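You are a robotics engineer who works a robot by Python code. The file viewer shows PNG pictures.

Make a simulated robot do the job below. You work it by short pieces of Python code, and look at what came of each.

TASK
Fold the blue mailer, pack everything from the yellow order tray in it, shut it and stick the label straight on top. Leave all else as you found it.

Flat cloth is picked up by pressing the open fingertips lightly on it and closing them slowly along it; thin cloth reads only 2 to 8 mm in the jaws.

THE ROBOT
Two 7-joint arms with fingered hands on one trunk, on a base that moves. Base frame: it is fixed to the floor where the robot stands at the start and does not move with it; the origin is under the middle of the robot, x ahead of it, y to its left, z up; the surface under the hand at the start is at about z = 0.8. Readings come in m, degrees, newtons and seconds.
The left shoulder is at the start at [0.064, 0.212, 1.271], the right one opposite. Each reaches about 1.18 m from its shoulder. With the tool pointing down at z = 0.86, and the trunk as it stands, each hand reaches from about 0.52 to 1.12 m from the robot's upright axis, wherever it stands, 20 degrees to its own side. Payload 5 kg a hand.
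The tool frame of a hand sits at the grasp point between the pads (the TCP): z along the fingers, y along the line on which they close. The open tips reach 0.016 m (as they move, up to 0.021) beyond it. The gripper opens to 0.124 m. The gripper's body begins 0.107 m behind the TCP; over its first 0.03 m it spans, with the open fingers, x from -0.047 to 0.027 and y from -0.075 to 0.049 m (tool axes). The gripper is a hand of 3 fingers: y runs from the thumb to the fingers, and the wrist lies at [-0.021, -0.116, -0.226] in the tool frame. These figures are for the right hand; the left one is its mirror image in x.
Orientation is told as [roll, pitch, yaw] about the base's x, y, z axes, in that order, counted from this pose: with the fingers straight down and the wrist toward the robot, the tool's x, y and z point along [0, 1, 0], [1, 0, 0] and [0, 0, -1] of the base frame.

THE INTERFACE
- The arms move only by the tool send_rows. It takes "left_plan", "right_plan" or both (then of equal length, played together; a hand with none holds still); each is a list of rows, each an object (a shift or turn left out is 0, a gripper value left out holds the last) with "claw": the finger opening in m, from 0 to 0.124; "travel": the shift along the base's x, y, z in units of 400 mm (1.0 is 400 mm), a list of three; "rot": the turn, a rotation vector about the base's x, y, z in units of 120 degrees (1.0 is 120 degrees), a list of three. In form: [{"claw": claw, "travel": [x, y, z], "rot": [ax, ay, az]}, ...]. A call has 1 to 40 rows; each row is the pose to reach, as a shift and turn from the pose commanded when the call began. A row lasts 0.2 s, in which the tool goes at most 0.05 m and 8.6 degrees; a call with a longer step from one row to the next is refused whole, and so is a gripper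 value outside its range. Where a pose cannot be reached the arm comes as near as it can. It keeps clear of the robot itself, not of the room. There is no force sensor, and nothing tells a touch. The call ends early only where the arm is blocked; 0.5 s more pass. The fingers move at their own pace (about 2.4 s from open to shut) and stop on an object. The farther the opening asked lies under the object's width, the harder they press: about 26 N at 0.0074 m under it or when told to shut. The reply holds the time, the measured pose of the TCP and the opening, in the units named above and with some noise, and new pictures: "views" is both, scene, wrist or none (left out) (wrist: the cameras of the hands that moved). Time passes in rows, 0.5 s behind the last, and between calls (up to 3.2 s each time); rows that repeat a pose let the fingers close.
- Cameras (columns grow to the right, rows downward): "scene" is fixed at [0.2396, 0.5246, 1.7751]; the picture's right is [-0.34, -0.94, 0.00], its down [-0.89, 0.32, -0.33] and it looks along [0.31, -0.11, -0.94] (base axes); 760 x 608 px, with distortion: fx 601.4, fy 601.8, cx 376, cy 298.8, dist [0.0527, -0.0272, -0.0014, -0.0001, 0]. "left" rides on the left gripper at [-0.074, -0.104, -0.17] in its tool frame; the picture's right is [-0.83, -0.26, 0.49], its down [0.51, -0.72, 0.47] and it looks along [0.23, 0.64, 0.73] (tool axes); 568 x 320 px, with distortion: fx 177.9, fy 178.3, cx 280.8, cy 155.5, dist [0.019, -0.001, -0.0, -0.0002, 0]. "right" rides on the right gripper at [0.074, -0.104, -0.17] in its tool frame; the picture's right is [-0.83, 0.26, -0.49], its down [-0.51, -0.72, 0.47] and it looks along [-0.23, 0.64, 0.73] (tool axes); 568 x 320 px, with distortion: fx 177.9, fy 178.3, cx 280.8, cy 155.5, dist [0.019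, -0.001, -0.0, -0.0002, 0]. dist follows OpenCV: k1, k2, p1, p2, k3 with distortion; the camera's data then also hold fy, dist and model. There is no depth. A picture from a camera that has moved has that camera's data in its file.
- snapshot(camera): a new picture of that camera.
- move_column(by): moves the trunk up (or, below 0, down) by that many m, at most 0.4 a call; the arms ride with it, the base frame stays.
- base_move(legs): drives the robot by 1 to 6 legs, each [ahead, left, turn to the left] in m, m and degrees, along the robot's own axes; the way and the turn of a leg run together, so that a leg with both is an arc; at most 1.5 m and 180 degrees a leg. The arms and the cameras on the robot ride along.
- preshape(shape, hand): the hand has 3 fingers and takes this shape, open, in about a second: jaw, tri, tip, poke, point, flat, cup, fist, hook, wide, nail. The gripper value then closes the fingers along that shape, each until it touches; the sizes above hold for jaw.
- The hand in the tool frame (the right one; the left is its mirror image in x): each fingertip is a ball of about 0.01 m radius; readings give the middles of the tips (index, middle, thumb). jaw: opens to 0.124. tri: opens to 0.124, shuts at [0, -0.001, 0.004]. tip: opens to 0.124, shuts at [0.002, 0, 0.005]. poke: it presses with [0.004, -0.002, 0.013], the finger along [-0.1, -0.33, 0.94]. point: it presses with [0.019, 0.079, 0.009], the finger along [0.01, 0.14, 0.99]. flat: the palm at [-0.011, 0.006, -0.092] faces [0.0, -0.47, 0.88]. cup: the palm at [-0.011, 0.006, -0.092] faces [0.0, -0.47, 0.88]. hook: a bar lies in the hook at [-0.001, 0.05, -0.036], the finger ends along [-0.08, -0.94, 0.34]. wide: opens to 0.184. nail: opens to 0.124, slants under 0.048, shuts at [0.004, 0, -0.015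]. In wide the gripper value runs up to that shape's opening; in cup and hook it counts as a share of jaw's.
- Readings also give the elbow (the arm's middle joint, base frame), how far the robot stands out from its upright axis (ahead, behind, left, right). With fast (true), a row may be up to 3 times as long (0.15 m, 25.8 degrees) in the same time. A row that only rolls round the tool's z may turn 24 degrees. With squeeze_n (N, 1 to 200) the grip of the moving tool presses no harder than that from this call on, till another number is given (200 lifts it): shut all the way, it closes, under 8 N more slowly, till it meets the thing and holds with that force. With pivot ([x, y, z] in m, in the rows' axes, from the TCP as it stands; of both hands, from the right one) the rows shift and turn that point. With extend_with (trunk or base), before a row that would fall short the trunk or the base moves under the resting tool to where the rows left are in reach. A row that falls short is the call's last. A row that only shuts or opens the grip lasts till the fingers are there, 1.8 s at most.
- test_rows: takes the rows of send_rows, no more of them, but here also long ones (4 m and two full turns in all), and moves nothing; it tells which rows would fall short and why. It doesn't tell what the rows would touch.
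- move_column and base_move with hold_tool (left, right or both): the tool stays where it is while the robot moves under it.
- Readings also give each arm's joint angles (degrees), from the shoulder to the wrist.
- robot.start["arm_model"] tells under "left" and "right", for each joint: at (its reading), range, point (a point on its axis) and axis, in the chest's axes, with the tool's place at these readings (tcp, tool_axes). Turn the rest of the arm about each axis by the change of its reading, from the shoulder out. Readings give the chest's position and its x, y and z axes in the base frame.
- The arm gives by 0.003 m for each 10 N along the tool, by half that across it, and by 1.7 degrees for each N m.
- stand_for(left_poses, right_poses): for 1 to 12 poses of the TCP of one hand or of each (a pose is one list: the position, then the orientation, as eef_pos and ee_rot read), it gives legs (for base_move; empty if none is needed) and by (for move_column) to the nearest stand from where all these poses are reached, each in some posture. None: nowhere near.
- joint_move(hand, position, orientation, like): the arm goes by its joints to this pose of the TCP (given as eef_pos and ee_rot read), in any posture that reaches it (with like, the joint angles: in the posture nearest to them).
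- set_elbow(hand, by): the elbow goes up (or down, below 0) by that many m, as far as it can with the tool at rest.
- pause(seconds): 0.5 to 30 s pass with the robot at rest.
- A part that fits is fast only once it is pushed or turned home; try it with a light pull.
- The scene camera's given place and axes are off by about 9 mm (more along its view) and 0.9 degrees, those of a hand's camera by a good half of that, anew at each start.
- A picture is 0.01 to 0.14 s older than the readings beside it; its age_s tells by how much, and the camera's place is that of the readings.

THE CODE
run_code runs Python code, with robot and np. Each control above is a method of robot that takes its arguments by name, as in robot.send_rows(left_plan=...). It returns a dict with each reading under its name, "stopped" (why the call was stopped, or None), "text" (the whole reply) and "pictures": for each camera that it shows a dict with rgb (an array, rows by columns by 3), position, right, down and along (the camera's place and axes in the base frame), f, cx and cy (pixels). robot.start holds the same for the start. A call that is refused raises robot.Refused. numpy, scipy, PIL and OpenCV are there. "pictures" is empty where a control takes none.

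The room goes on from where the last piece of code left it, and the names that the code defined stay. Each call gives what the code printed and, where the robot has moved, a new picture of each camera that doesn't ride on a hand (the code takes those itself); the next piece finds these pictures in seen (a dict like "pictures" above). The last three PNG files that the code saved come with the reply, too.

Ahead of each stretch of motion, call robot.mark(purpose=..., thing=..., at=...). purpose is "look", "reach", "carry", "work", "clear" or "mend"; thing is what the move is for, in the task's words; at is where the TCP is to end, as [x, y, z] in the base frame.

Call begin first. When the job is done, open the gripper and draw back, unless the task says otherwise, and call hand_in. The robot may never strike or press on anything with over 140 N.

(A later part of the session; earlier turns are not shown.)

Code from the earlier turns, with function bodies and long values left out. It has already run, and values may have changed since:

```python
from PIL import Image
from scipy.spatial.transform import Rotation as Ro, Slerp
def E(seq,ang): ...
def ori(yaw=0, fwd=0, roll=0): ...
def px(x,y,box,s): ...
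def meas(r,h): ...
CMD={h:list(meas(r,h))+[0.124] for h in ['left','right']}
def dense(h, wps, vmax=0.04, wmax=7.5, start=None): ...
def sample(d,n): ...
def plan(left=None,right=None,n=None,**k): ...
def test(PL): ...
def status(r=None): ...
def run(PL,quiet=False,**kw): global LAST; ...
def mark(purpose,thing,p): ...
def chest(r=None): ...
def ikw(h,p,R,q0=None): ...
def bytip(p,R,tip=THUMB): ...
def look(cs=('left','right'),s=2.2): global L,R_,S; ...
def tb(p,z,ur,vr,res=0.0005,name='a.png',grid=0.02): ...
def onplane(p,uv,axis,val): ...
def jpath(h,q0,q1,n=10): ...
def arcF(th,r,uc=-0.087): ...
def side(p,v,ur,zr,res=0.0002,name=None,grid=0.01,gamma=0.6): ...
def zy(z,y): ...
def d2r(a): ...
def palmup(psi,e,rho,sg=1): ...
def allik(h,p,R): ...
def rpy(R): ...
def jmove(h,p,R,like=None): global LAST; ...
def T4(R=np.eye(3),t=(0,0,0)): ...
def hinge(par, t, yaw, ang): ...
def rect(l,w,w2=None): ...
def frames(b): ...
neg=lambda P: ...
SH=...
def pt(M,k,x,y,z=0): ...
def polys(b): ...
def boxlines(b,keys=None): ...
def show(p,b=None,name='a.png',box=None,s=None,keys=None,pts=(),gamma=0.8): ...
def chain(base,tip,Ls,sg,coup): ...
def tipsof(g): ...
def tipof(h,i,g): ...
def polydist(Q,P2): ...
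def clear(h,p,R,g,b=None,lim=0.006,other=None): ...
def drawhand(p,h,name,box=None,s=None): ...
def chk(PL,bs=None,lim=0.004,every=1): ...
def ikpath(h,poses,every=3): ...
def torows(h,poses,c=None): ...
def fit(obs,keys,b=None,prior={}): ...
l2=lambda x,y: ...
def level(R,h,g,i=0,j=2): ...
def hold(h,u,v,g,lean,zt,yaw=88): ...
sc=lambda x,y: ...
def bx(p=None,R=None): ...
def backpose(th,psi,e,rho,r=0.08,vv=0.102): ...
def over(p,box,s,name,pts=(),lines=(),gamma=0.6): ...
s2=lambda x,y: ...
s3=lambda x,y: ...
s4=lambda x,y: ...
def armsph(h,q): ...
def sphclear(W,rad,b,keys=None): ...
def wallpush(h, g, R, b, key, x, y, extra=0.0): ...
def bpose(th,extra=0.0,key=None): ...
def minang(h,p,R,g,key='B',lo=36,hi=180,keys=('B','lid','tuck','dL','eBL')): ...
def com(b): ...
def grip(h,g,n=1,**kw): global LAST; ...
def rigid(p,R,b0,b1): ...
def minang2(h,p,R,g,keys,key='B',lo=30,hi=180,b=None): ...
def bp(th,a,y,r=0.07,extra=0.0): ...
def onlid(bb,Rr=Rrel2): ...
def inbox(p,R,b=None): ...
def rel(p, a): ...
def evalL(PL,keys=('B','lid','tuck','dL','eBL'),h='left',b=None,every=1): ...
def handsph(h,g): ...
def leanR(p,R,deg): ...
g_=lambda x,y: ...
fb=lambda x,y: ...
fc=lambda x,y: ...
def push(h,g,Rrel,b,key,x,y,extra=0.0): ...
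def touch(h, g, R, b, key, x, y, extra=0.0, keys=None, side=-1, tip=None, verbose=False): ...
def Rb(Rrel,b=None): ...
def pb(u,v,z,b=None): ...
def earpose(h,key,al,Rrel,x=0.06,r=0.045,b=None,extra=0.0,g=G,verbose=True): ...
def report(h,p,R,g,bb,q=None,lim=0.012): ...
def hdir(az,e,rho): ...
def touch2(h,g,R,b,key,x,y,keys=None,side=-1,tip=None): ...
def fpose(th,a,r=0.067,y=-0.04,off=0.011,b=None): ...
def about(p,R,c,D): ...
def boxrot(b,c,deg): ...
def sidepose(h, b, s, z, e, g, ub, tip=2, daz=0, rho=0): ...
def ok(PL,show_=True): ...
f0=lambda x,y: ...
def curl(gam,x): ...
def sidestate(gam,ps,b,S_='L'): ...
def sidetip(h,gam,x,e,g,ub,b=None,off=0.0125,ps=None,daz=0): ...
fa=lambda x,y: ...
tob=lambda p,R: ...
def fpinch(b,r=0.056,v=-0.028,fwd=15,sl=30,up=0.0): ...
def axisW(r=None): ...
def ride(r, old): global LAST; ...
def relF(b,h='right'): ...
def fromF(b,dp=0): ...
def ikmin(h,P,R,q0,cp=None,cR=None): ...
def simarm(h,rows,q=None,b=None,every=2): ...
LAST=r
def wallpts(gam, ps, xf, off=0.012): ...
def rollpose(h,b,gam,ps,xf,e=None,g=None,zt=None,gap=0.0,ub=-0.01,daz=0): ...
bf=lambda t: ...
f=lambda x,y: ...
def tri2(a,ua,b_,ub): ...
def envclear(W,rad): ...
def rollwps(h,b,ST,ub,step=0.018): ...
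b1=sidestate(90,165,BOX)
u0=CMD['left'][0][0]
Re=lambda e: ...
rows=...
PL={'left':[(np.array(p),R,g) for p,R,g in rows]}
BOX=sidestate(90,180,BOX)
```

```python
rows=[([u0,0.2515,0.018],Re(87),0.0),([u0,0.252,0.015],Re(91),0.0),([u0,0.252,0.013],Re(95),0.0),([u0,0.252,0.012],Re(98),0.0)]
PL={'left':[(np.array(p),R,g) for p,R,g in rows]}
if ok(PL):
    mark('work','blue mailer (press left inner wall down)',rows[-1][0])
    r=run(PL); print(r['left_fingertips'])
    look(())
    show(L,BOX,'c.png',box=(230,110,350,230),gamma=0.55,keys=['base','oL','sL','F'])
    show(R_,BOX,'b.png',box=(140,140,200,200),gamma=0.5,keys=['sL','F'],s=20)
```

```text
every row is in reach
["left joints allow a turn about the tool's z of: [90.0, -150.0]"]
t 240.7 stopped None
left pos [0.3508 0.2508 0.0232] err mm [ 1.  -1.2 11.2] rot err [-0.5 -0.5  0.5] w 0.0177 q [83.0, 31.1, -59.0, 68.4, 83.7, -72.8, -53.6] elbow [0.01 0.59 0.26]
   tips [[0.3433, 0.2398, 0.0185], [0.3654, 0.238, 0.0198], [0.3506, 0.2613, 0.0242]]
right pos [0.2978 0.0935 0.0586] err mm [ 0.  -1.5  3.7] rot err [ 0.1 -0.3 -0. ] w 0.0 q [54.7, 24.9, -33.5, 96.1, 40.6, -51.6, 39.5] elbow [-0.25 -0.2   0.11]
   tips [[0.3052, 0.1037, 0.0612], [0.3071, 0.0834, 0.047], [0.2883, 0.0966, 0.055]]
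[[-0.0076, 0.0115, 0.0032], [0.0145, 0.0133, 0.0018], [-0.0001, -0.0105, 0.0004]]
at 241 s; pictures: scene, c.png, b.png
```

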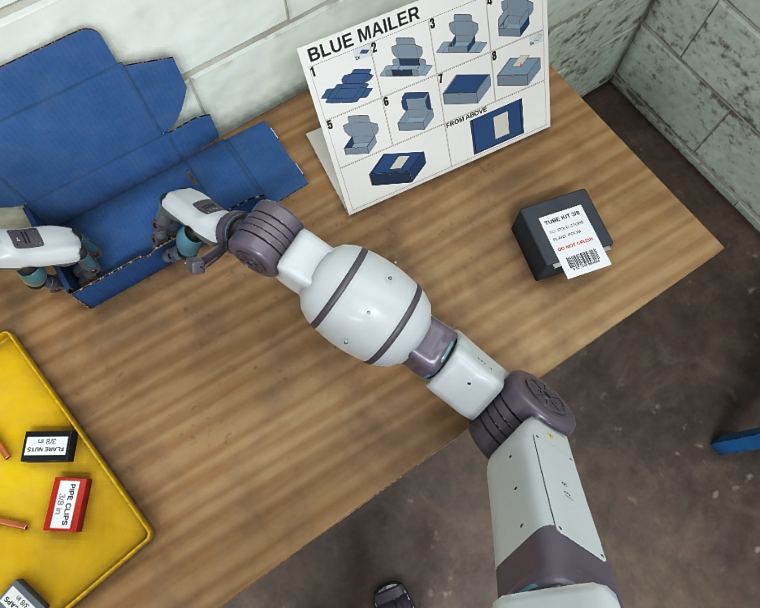

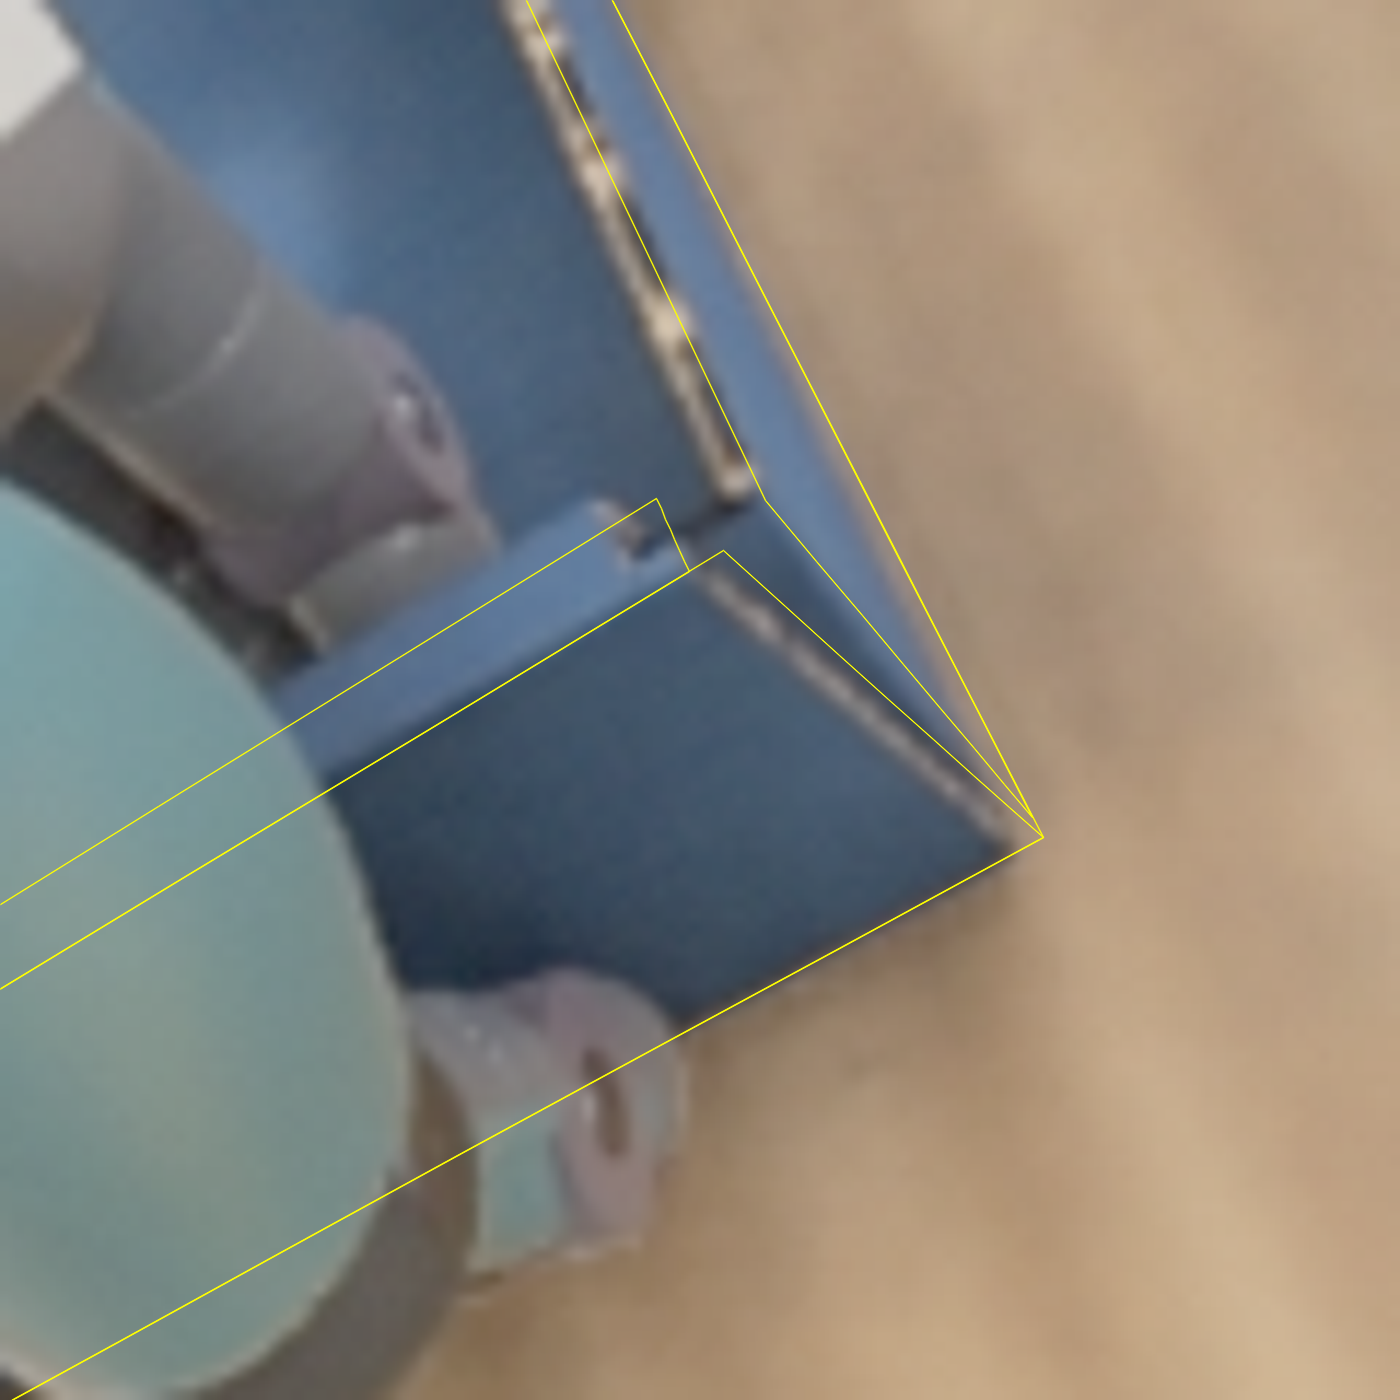

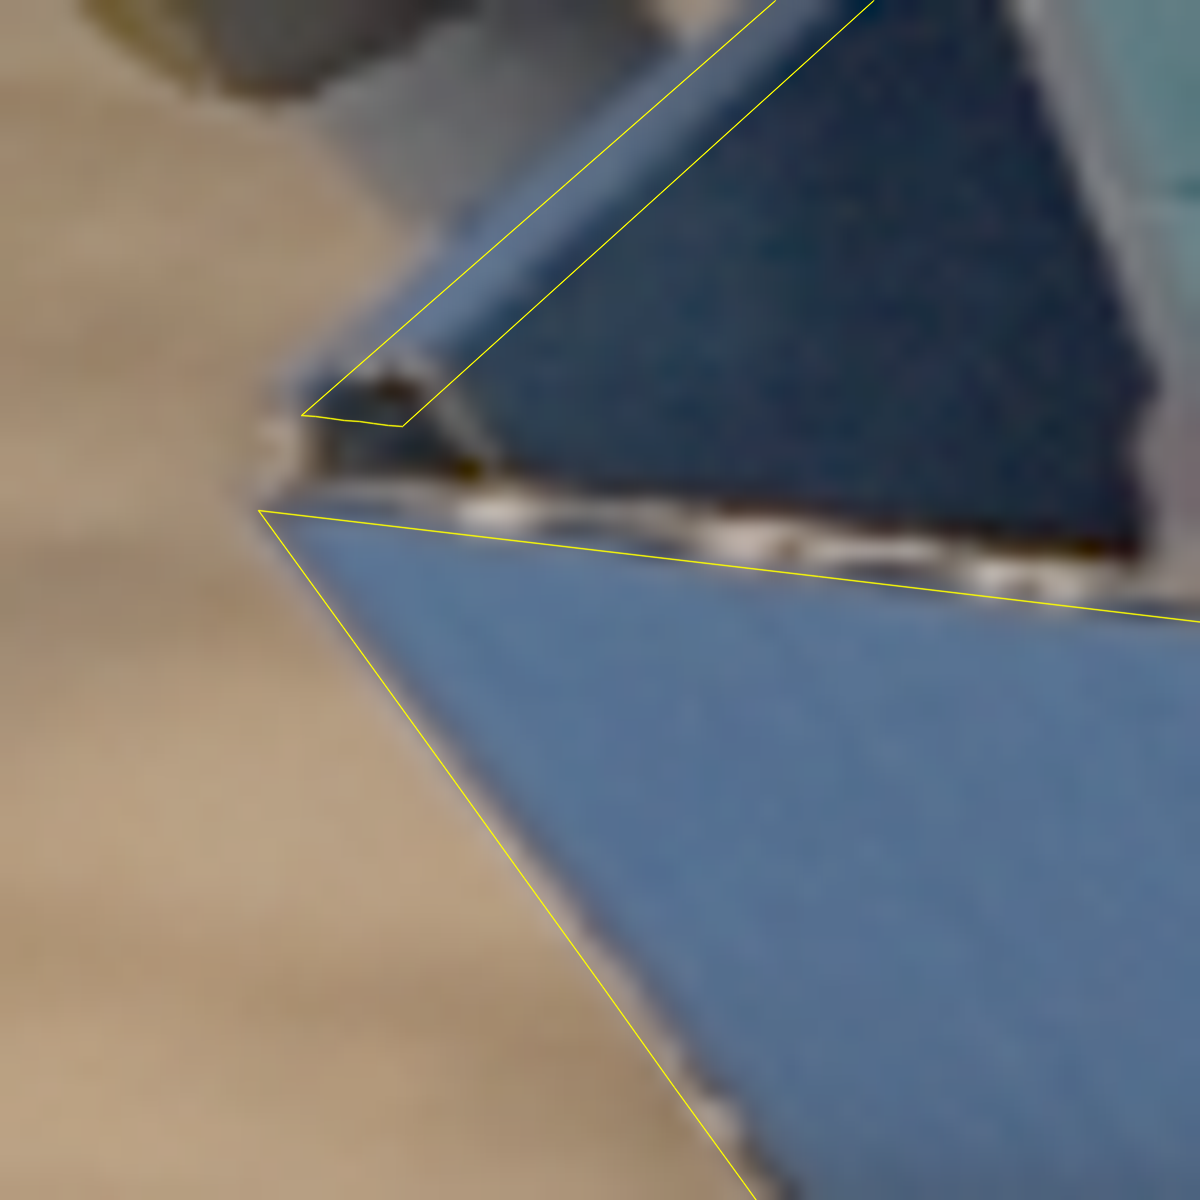

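```python
rows=[([u0,0.251,0.018],Re(95),0.0),([u0,0.250,0.023],Re(92),0.012),([u0,0.249,0.025],Re(90),0.024),([u0,0.248,0.028],Re(90),0.034),([u0,0.248,0.032],Re(90),0.04)]
PL={'left':[(np.array(p),R,g) for p,R,g in rows]}
if ok(PL):
    mark('clear','blue mailer (check left inner wall holds)',rows[-1][0])
    r=run(PL); print(r['left_fingertips'])
    look(())
    show(S,BOX,'a.png',box=(10,195,130,315),gamma=0.6,keys=['base','iL','sL']); show(R_,BOX,'b.png',box=(130,70,290,220),gamma=0.6,keys=['base','iL','sL'])
```

```text
every row is in reach
["left joints allow a turn about the tool's z of: [110.0, -220.0]"]
t 242.8 stopped None
left pos [0.3498 0.2486 0.0313] err mm [ 0.   0.6 -0.7] rot err [-0.2 -0.2  0.3] w 0.04 q [80.4, 32.3, -54.8, 69.2, 88.8, -70.9, -57.5] elbow [-0.    0.61  0.25]
   tips [[0.3422, 0.2201, 0.0262], [0.3655, 0.2187, 0.0277], [0.3496, 0.2792, 0.0273]]
right pos [0.2986 0.0937 0.0586] err mm [ 0.8 -1.2  3.7] rot err [ 0.2 -0.2 -0. ] w 0.0 q [54.7, 24.9, -33.5, 96.3, 40.6, -51.7, 39.5] elbow [-0.25 -0.2   0.1 ]
   tips [[0.306, 0.1039, 0.0612], [0.3069, 0.0826, 0.0479], [0.289, 0.0968, 0.0551]]
[[-0.0078, 0.0284, 0.0052], [0.0155, 0.03, 0.0038], [-0.0001, -0.0306, 0.0039]]
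at 243 s; pictures: scene, a.png, b.png
```

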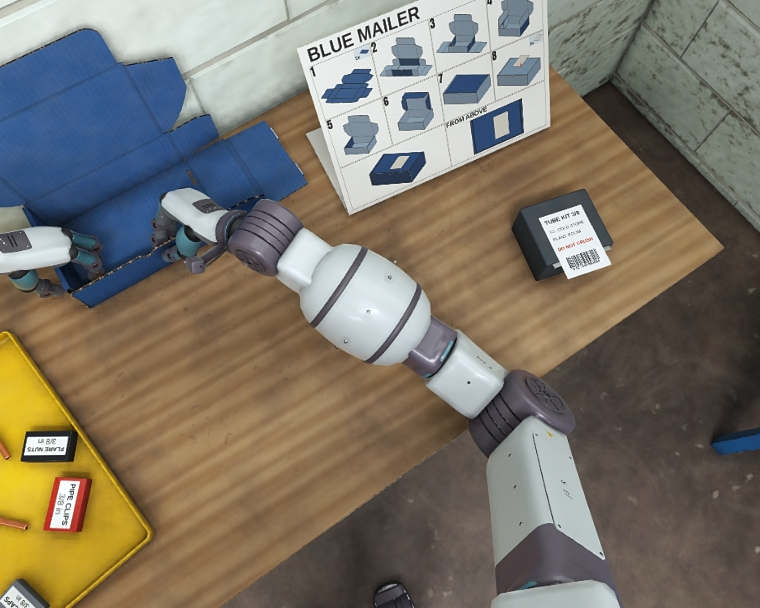

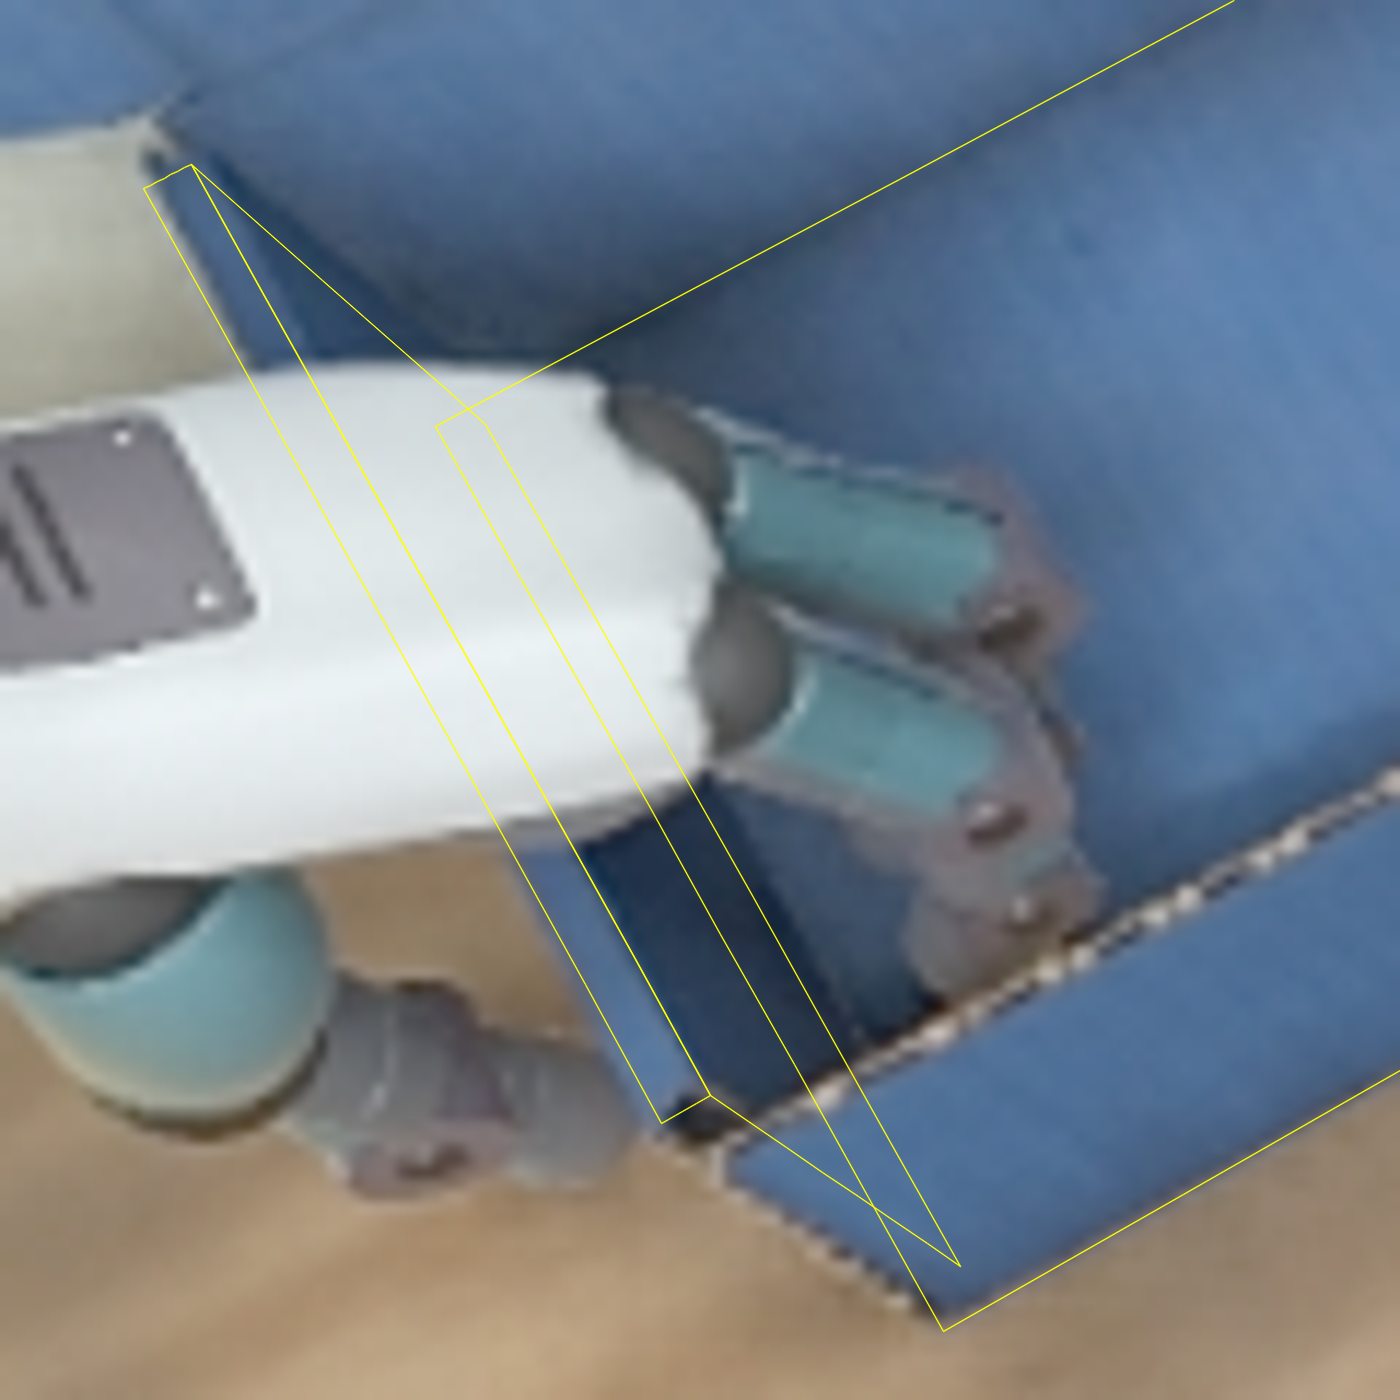

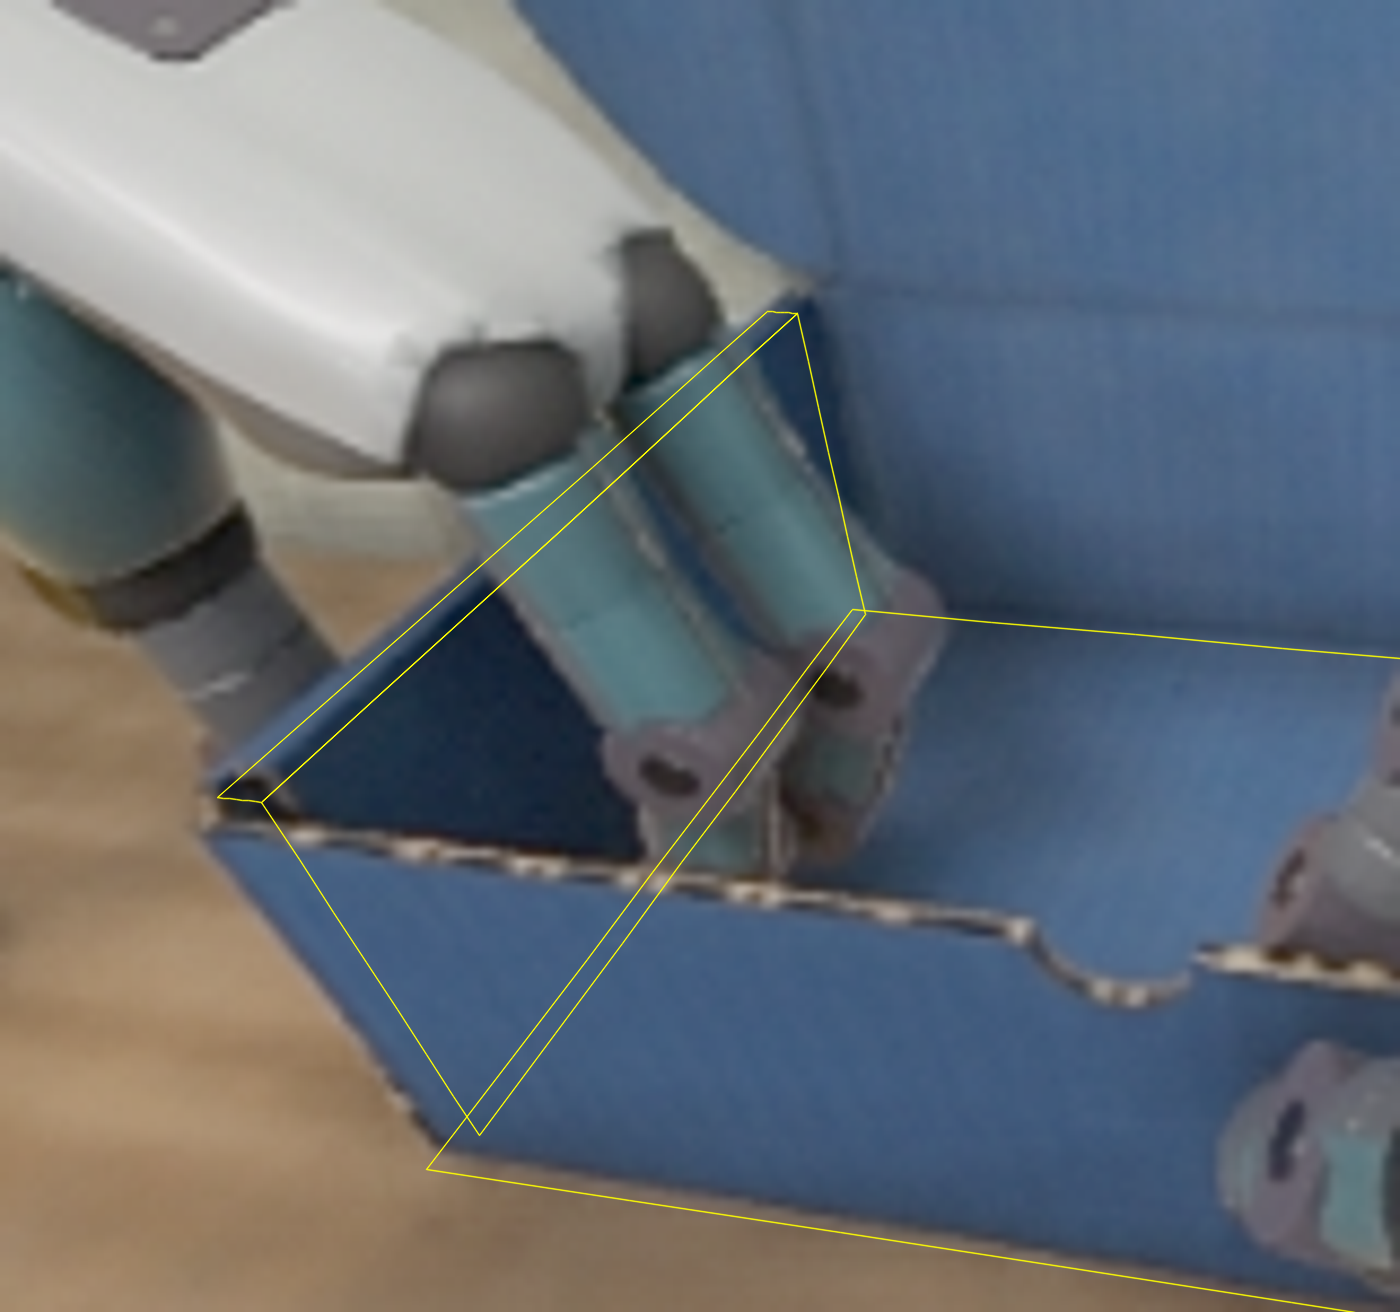

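```python
BOX.update(u=0.391,v=0.1215,yaw=-0.3,F=87,B=84,eFL=90,eBL=90)
def fpinchL(b,r=0.054,v=0.036,fwd=6,sl=35,up=0.0):
    M=frames(b); R=Rb(E('y',-fwd)@E('x',-sl)@ori(0,0),b); return pt(M,'F',r+up,-v)-R@np.array([0,0,0.004]),R
def boxdist(W,c,hs,yaw=0):
    Q=(W-c)@E('z',yaw); return np.linalg.norm(np.maximum(np.abs(Q)-hs,0),axis=1)
_env1=envclear
def envclear(W,rad):
    d=_env1(W,rad)
    dd=boxdist(W,np.array([-0.055,-0.485,0.04]),np.array([0.10,0.08,0.04]))-rad
    dc=boxdist(W,np.array([0.30,-0.42,0.14]),np.array([0.10,0.215,0.14]))-rad
    return np.minimum(d,np.minimum(dd,dc))
def handenv(h,p,R,g):
    C,rad,nm=handsph(h,g); d=envclear(C@R.T+p,rad); i=d.argmin(); return nm[i],round(d[i]*1000)
B2=dict(BOX,u=0.13,v=0.14,yaw=-28,F=85,lid=0)
pl,Rl=fpinchL(B2); keepL=CMD['left']; CMD['left']=[pl,Rl,0.0]
print('left',end=' '); report('left',pl,Rl,0.002,B2)
def rightear(b,key,al,x,z,az,e,g=0.004):
    # closed right fingertips on the ear's outer face
    bb=dict(b,**{key:al}); M=frames(bb); R=Rb(hdir(az,e,0),bb)
    n=-M[key][:3,2]; y=(-z if key=='eFR' else z)
    c=pt(M,key,x,y); tp=(tipof('right',0,g)+tipof('right',1,g))/2; p=c-R@tp+n*0.05
    C,rad,nm=handsph('right',g)
    for _ in range(60):
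        Q=((C@R.T+p)-M[key][:3,3])@M[key][:3,:3]; d=(polydist(Q,SH[key])-rad-0.001); m=d.min()
        if m<0.0003: break
        p=p-n*m
    return p,R,bb,nm[d.argmin()],Q[d.argmin()].round(3)
q=None
for key,seq in [('eFR',[(0,.062,78,58),(25,.06,78,58),(50,.058,80,58),(80,.058,85,58),(110,.058,95,58),(138,.058,105,58)]),('eBR',[(0,.07,100,42),(25,.064,95,48),(50,.06,88,54),(80,.058,80,58),(110,.058,72,58),(138,.058,62,58)])]:
    for al,x,az,e in seq:
        b_=B2 if key=='eFR' else dict(B2,eFR=78)
        p,R,bb,nm,Q=rightear(b_,key,al,x,0.05,az,e); print(key,al,nm,Q,handenv('right',p,R,0.004),end=' '); q=report('right',p,R,0.004,bb,q)
CMD['left']=keepL
```

```text
left [0.067 0.217 0.058] {'F': ('thumb', -1)} arm 202 96 [ 46  56 -46 125  52 -40  46] 0.0
eFR 0 middle [ 0.055 -0.073 -0.012] ('thumb', 25) [-0.077  0.02   0.046] {'eFR': ('middle', 0)} arm 221 125 [  2  47  -4 132  85 -39 -48] 0.0
eFR 25 middle [ 0.061 -0.073 -0.012] ('thumb', 28) [-0.056  0.003  0.048] {'eFR': ('middle', 0)} arm 213 117 [  5  44  -2 130  86 -43 -49] 0.0
eFR 50 middle [ 0.067 -0.073 -0.012] ('thumb', 30) [-0.027 -0.003  0.051] {'eFR': ('middle', 0)} arm 195 98 [ 11  43  -4 126  88 -47 -50] 0.0
eFR 80 middle [ 0.072 -0.067 -0.012] ('thumb', 32) [0.01  0.006 0.053] {'eFR': ('middle', 0)} arm 171 82 [ 20  42  -9 121  91 -52 -53] 0.0
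eFR 110 middle [ 0.075 -0.067 -0.011] ('thumb', 33) [0.035 0.034 0.054] {'eFR': ('middle', 0)} arm 140 76 [ 30  41 -17 114  97 -58 -58] 0.0
eFR 138 index [ 0.048 -0.051 -0.011] ('thumb', 32) [0.043 0.06  0.053] {'eFR': ('index', 0)} arm 129 85 [ 38  41 -24 110 103 -63 -64] 0.0
eBR 0 index [ 0.077  0.061 -0.012] ('thumb', 20) [ 0.132 -0.1    0.042] {'eBR': ('index', 0)} arm 149 16 [ 42  33  -7  81 117 -81 -84] 0.0
eBR 25 index [ 0.07   0.049 -0.011] ('thumb', 25) [ 0.105 -0.083  0.047] {'eBR': ('index', 0)} arm 157 40 [ 35  35  -6  93 111 -73 -76] 0.0
eBR 50 index [ 0.069  0.049 -0.011] ('thumb', 30) [ 0.087 -0.058  0.051] {'eBR': ('index', 0)} arm 163 62 [ 30  37  -6 104 101 -63 -65] 0.0
eBR 80 middle [ 0.045  0.076 -0.012] ('thumb', 33) [ 0.08  -0.023  0.054] {'eBR': ('middle', 0)} arm 155 73 [ 27  40 -11 113  89 -51 -50] 0.0
eBR 110 middle [ 0.047  0.07  -0.011] ('thumb', 34) [0.085 0.005 0.055] {'eBR': ('middle', 0)} arm 157 90 [ 29  47 -21 118  77 -36 -33] 0.0
eBR 138 middle [ 0.05   0.07  -0.011] ('thumb', 34) [0.101 0.029 0.054] {'eBR': ('middle', 0), 'eFR': ('thumb', 1)} arm 151 106 [ 38  53 -38 122  41 -25   9] 0.0
at 243 s; pictures: none, as the robot has not moved
```

```python
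def boxT(b): return E('z',b['yaw']),np.array([b['u'],b['v'],0.])
def rel(p,R,b): Rz,c=boxT(b); return Rz.T@(np.array(p)-c),Rz.T@R
def absb(pr,Rr,b): Rz,c=boxT(b); return c+Rz@pr,Rz@Rr
def lerpb(keys,t):
    # keys: list of (t,box dict)
    ts=[k[0] for k in keys]; return {k:float(np.interp(t,ts,[b[1][k] for b in keys])) for k in keys[0][1]}
def slerp(Ra,Rb_,t): return Ro.from_rotvec(Ro.from_matrix(Rb_@Ra.T).as_rotvec()*t).as_matrix()@Ra
B2=dict(BOX,u=0.135,v=0.14,yaw=-28,F=85,lid=0)
KB=[(0,BOX),(2,BOX),(6,dict(BOX,u=0.32,v=0.125,yaw=-4)),(10,dict(BOX,u=0.225,v=0.133,yaw=-16)),(14,B2)]
rr=rel(CMD['right'][0]+[0,0,0.003],CMD['right'][1],BOX)
l0=rel(*CMD['left'][:2],BOX); pl_up,Rl=fpinchL(B2,up=0.052); l1=rel(pl_up,Rl,B2)
rowsL=[];rowsR=[]
for i in range(1,15):
    b=lerpb(KB,i); lag=dict(b,yaw=b['yaw']-2.0*min(1,max(0,i-2)/6))
    p,_=absb(*rr,b); _,R=absb(*rr,lag); rowsR.append((p,R,0.0))
    if i<=3: pr=l0[0]+[0,0,0.03*i]; Rr=l0[1]
    else:
        t=(i-3)/11; a=l0[0]+[0,0,0.09]; pr=a+(l1[0]-a)*t+[0,0,0.012*np.sin(np.pi*t)]; Rr=slerp(l0[1],l1[1],t)
    rowsL.append(absb(pr,Rr,b)+(0.04,))
PL={'left':rowsL,'right':rowsR}
bf=lambda t:lerpb(KB,1+13*t)
chk(PL,bf,lim=0.008)
simarm('left',rowsL,b=bf,every=3); simarm('right',rowsR,b=bf,every=3)
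for i in (4,6,8,10,12,14):
    P=np.vstack(list(polys(lerpb(KB,i)).values())); print(i,'max u',P[:,0].max().round(3),'card',round(boxdist(P,np.array([0.30,-0.42,0.14]),np.array([0.10,0.215,0.14])).min(),3),'left low v',P[P[:,2]<0.03][:,1].max().round(3))
def steps(PL):
    for h,rows in PL.items():
        pr=[CMD[h]]+rows; print(h,'max step',round(max(np.linalg.norm(a[0]-b[0]) for a,b in zip(pr,pr[1:])),4),round(max(np.degrees(Ro.from_matrix(a[1]@b[1].T).magnitude()) for a,b in zip(pr,pr[1:])),1))
steps(PL); ok(PL)
```

```text
0 {'right': {'F': ('middle', -4)}}
1 {'right': {'F': ('middle', -4)}}
2 {'right': {'F': ('middle', -4)}}
3 {'right': {'F': ('middle', -4)}}
4 {'right': {'F': ('middle', -4)}}
5 {'right': {'F': ('middle', -4)}}
6 {'right': {'F': ('middle', -4)}}
7 {'right': {'F': ('middle', -4)}}
8 {'right': {'F': ('middle', -4)}}
9 {'right': {'F': ('middle', -4)}}
10 {'right': {'F': ('middle', -4)}}
11 {'right': {'F': ('middle', -3)}}
12 {'right': {'F': ('middle', -3)}}
13 {'right': {'F': ('middle', -3)}}
0 [0.35  0.248 0.062] [ 82  33 -55  70  89 -73 -56] 0.0 0.0 el [0.   0.61 0.27] env 134 box 164
3 [0.313 0.243 0.124] [ 82  38 -52  82  90 -72 -42] 0.0 0.0 el [-0.01  0.65  0.28] env 171 box 195
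6 [0.246 0.228 0.128] [ 73  45 -49  98  85 -60 -16] 0.0 0.0 el [-0.06  0.7   0.25] env 151 box 232
9 [0.171 0.222 0.125] [ 63  51 -46 112  77 -51   9] 0.0 0.0 el [-0.12  0.75  0.24] env 136 box 234
12 [0.094 0.219 0.114] [ 51  55 -42 125  62 -46  37] 0.0 0.0 el [-0.18  0.78  0.22] env 120 box 231
13 [0.068 0.219 0.11 ] [ 46  55 -39 129  56 -46  46] 0.0 0.0 el [-0.2   0.79  0.21] env 114 box 232
0 [0.298 0.095 0.058] [ 55  25 -34  96  40 -52  40] 0.0 0.0 el [-0.25 -0.2   0.1 ] env 50 box 199
3 [0.261 0.1   0.058] [ 50  26 -32 103  35 -54  45] 0.0 0.0 el [-0.28 -0.2   0.09] env 51 box 197
6 [0.201 0.112 0.058] [ 42  25 -30 114  23 -59  54] 0.0 0.0 el [-0.34 -0.19  0.06] env 57 box 192
9 [0.128 0.133 0.058] [ 32  21 -29 125   6 -66  64] 0.0 0.0 el [-0.41 -0.15  0.03] env 59 box 182
12 [0.062 0.153 0.058] [ 23  16 -32 133 -11 -72  70] 0.0 0.0 el [-0.47 -0.1   0.01] env 66 box 168
13 [0.04  0.16  0.058] [ 20  15 -34 135 -17 -74  72] 0.0 0.0 el [-0.49 -0.08  0.  ] env 73 box 163
4 max u 0.467 card 0.033 left low v 0.258
6 max u 0.436 card 0.027 left low v 0.263
8 max u 0.407 card 0.026 left low v 0.274
10 max u 0.377 card 0.029 left low v 0.284
12 max u 0.351 card 0.066 left low v 0.291
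14 max u 0.322 card 0.134 left low v 0.297
left max step 0.0339 7.7
right max step 0.0257 3.3
every row is in reach
at 243 s; pictures: scene
```

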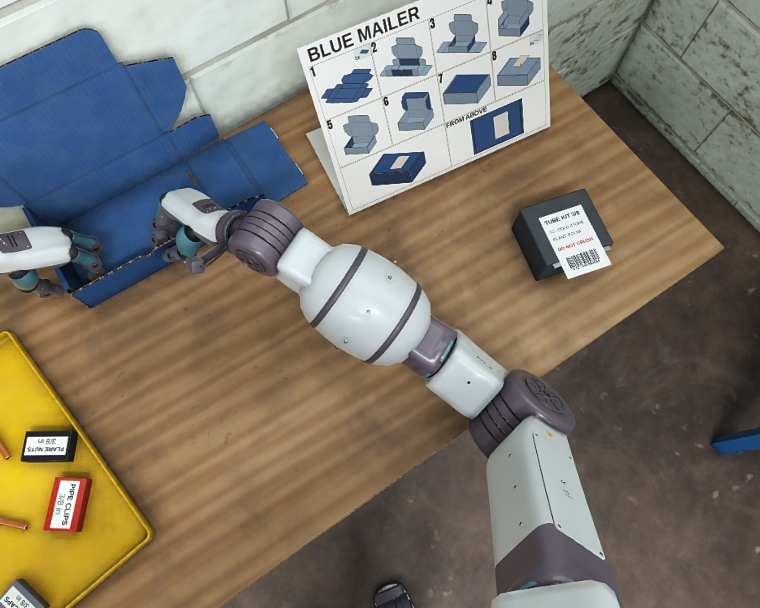

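```python
for rows in (rowsL,rowsR):
    for i in range(14): rows[i]=(rows[i][0]+[0,0.005*min(1,max(0,i-2)/4),0],)+rows[i][1:]
B2['v']+=0.005
mark('carry','blue mailer',rowsR[-1][0])
r=run(PL); BOX=dict(B2)
look(())
show(S,BOX,'a.png',box=(0,100,440,540)); show(R_,BOX,'b.png',box=(60,0,440,260),gamma=0.6); show(L,BOX,'c.png',gamma=0.6)
```

```text
["left joints allow a turn about the tool's z of: [210.0, -120.0]", "right joints allow a turn about the tool's z of: [70.0, -350.0]"]
t 246.4 stopped None
left pos [0.0682 0.222  0.1096] err mm [ 0.5 -2.2 -0.3] rot err [ 0.3 -0.1  0.2] w 0.0394 q [48.4, 57.3, -42.5, 129.2, 54.9, -44.3, 48.7] elbow [-0.2   0.8   0.22]
   tips [[0.0908, 0.1997, 0.1127], [0.1003, 0.2166, 0.1013], [0.0405, 0.234, 0.1033]]
right pos [0.0395 0.1647 0.0593] err mm [-0.6 -0.2  1.4] rot err [-0.1 -0.5  0.1] w 0.0 q [20.1, 14.8, -34.4, 135.6, -17.8, -74.0, 72.3] elbow [-0.49 -0.08  0.  ]
   tips [[0.0509, 0.1699, 0.0613], [0.0413, 0.1509, 0.0486], [0.0323, 0.1715, 0.0555]]
at 246 s; pictures: scene, a.png, b.png, c.png
```

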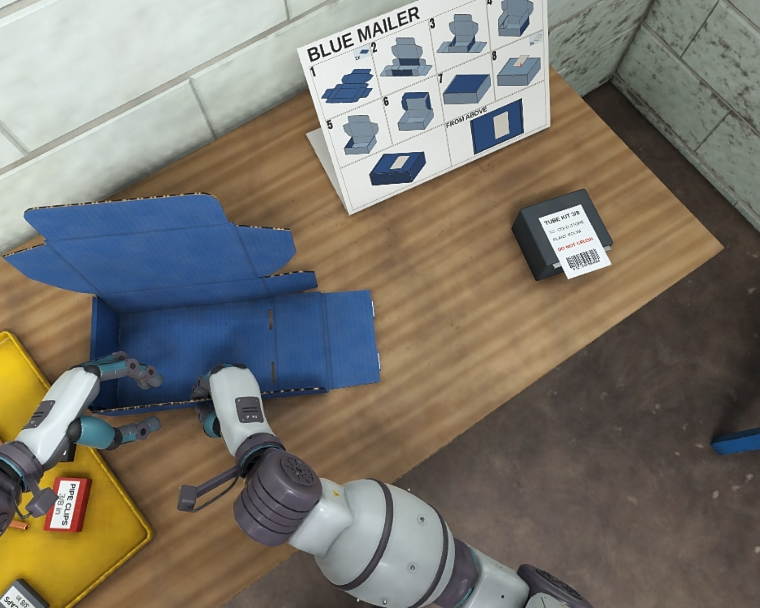

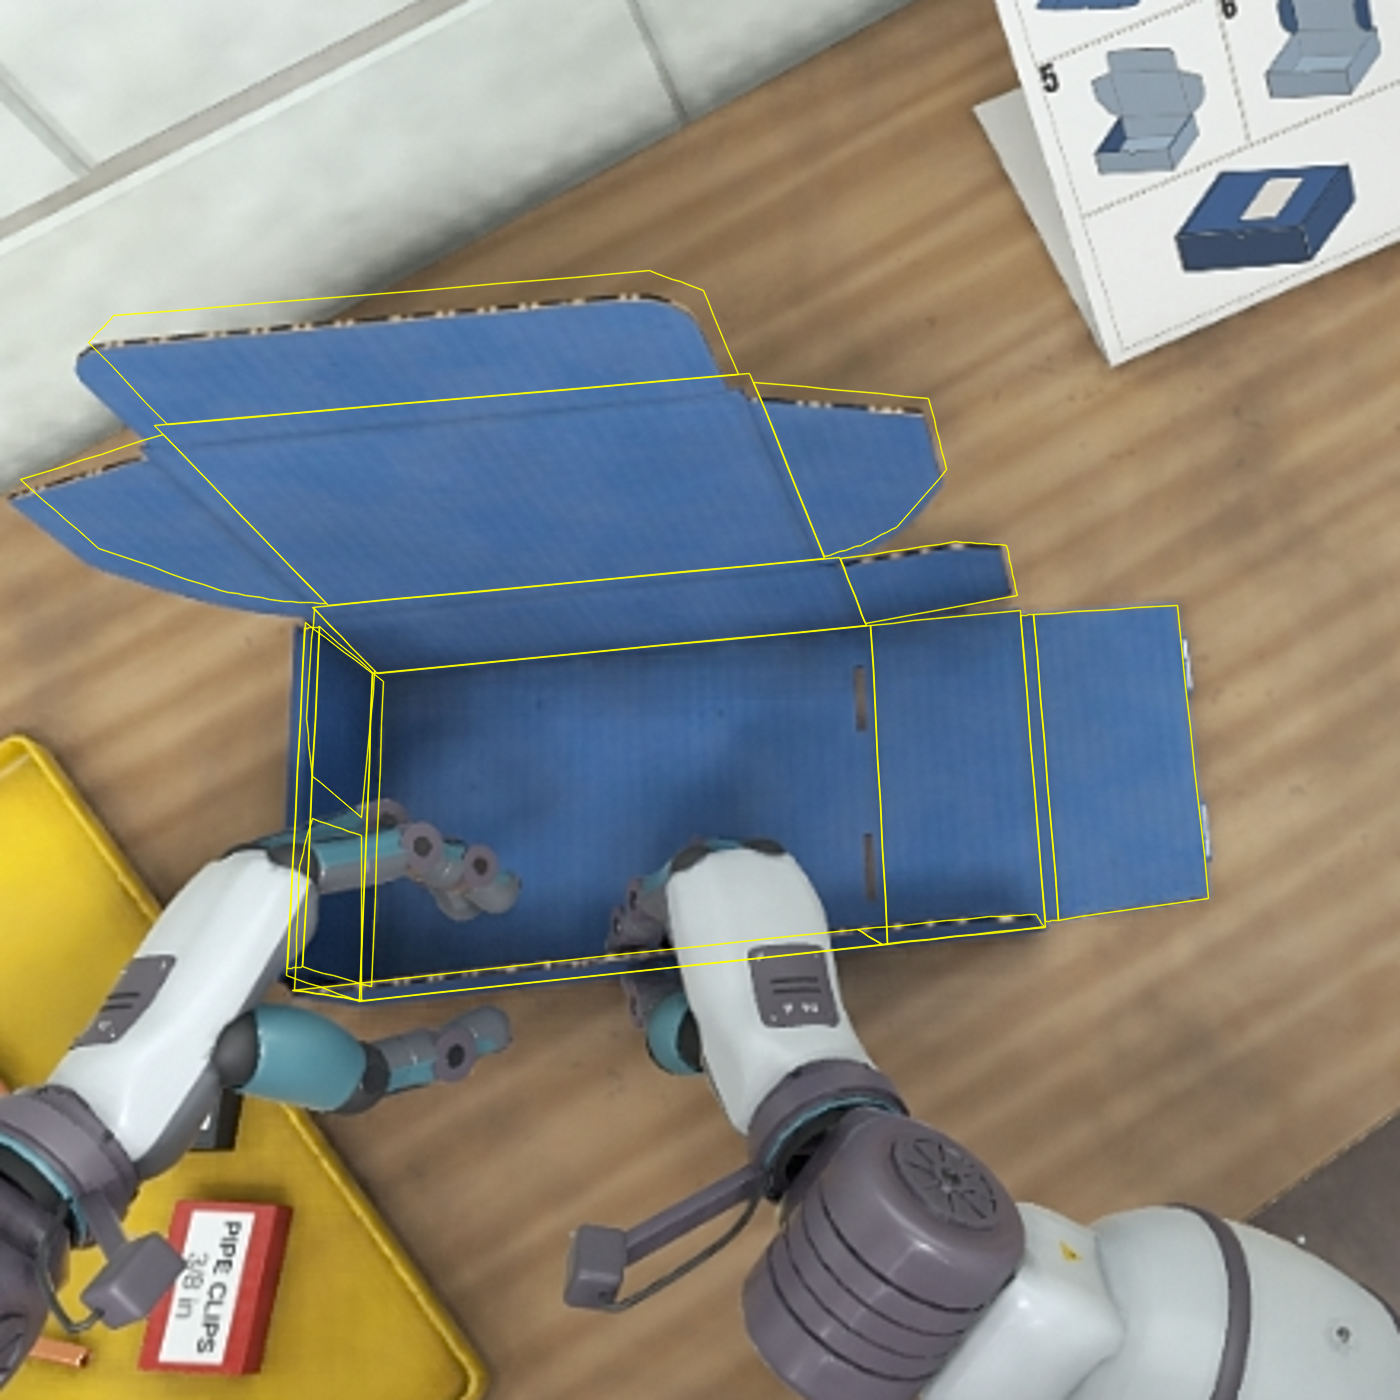

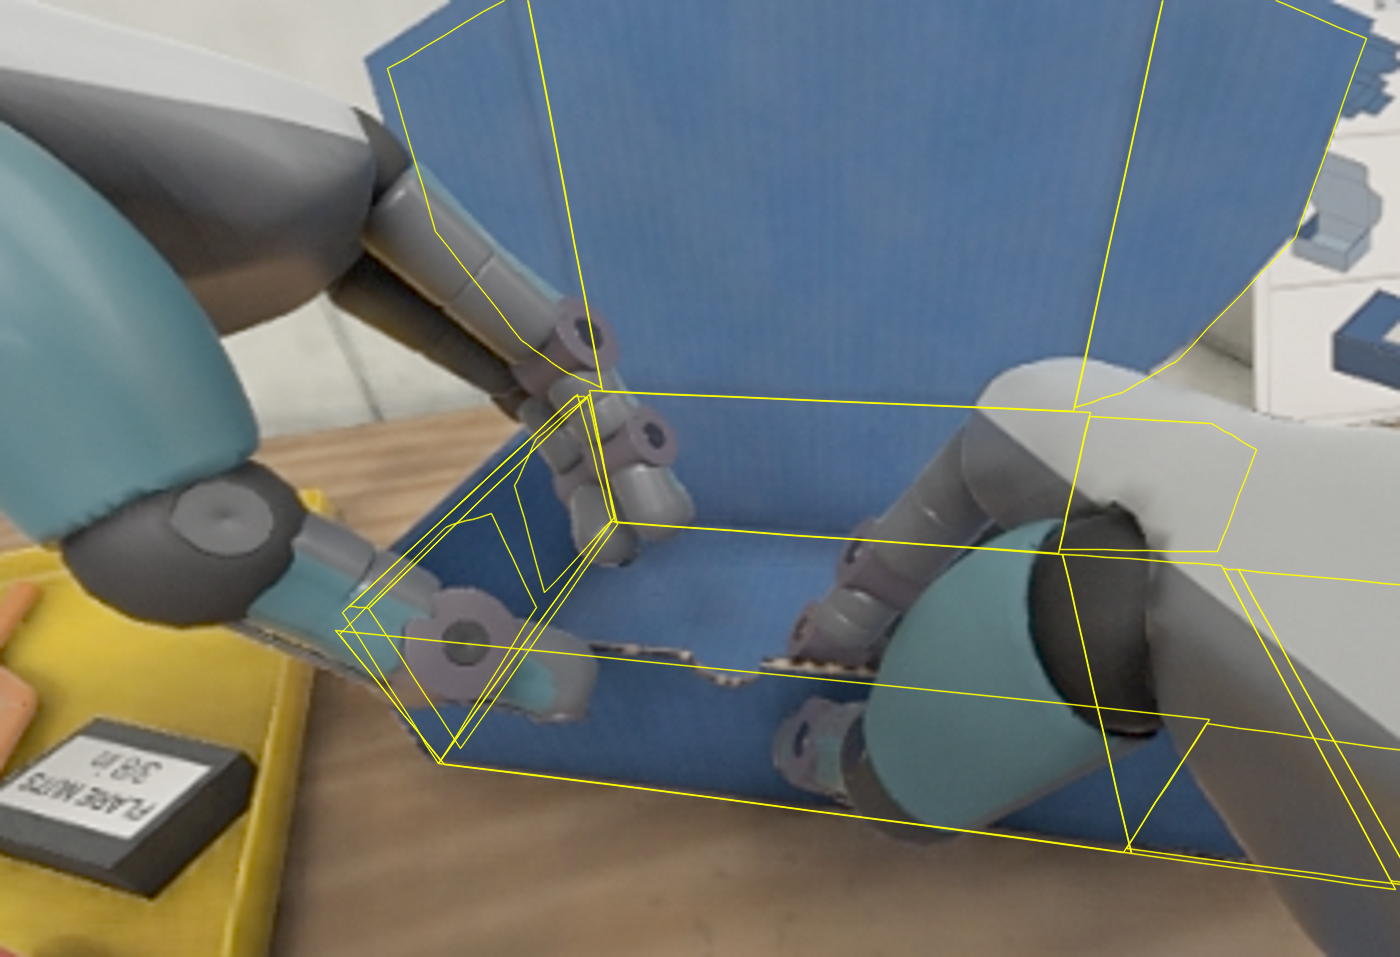

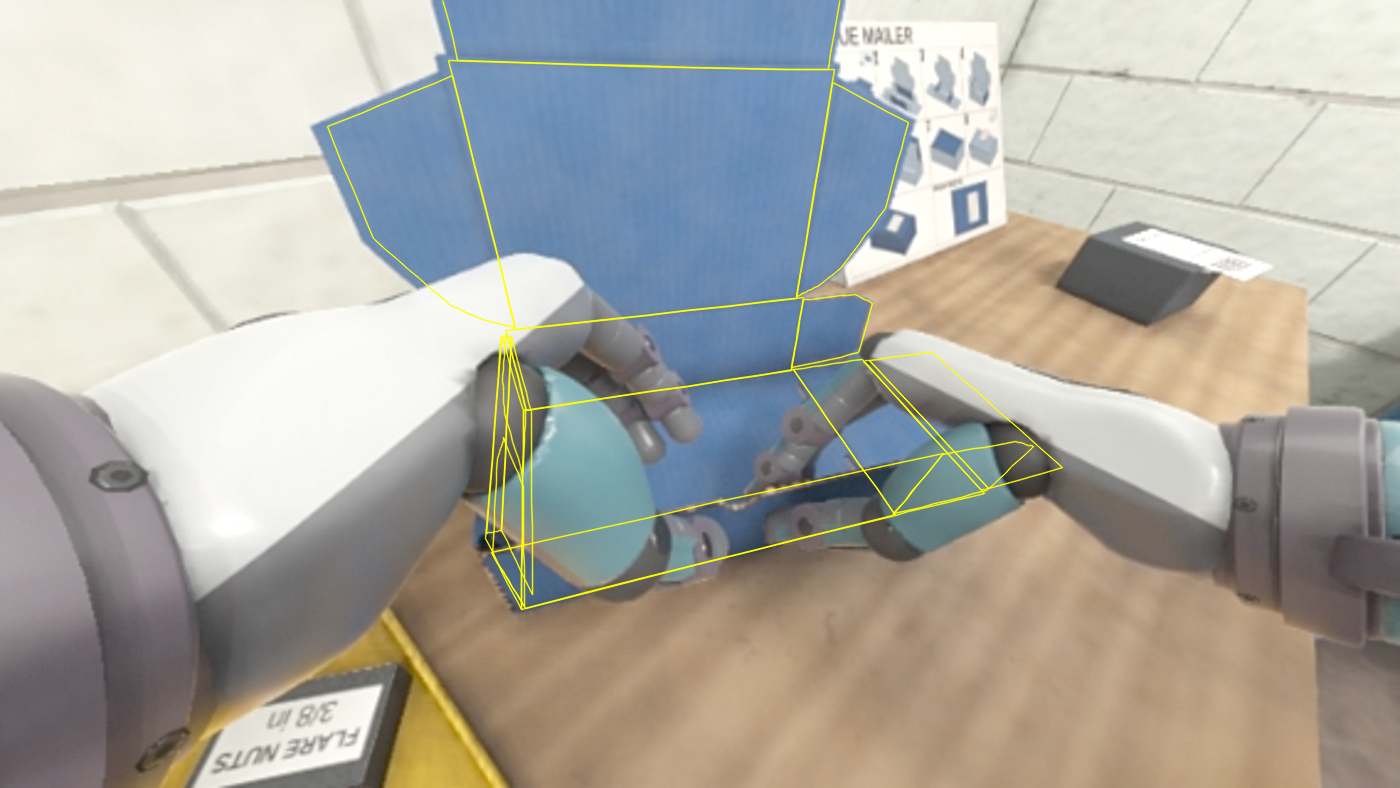

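```python
bs=(0,100,440,540); ss=1400/440; sl=1400/568
obs=[(S,('iR',0.078,0.081),px(1177,605,bs,ss)),(S,('iR',0.078,-0.081),px(1207,898,bs,ss)),(S,('dR',0.071,0.137),px(925,412,bs,ss)),(S,('dL',0.071,-0.137),px(10,498,bs,ss)),
(S,('base',0.046,-0.127),px(860,698,bs,ss)),(S,('base',-0.046,-0.127),px(870,866,bs,ss)),(S,('B',0.08,0.13),px(306,616,bs,ss)),(S,('F',0.08,-0.13),px(290,992,bs,ss)),(S,('base',-0.087,0.132),px(357,1002,bs,ss)),
(S,('lid',0.169,0.122),px(143,445,bs,ss)),(S,('eBR',0.083,0.062),px(1003,547,bs,ss)),
(L,('dL',0.071,-0.137),px(312,126,(0,0),sl)),(L,('dR',0.071,0.137),px(913,120,(0,0),sl)),(L,('base',-0.087,0.132),px(520,612,(0,0),sl)),(L,('F',0.08,-0.13),px(480,550,(0,0),sl))]
b=fit(obs,['u','v','yaw','F','B','lid','eBR'])
im=S['rgb'][280:420,80:180].astype(float)/255; im=(np.clip(im*1.6,0,1)**0.7*255).astype(np.uint8); Image.fromarray(im).resize((900,1260),Image.BICUBIC).save('a.png')
```

```text
{'u': 0.1359, 'v': 0.1471, 'yaw': -27.8, 'F': 86.0, 'B': 86.6, 'lid': -0.9, 'eBR': -5.9} res [1.6 0.7 0.7 0.4 0.2 0.2 0.3 1.3 0.7 0.8 0.6 1.9 1.8 1.  2.4]
at 246 s; pictures: a.png
```

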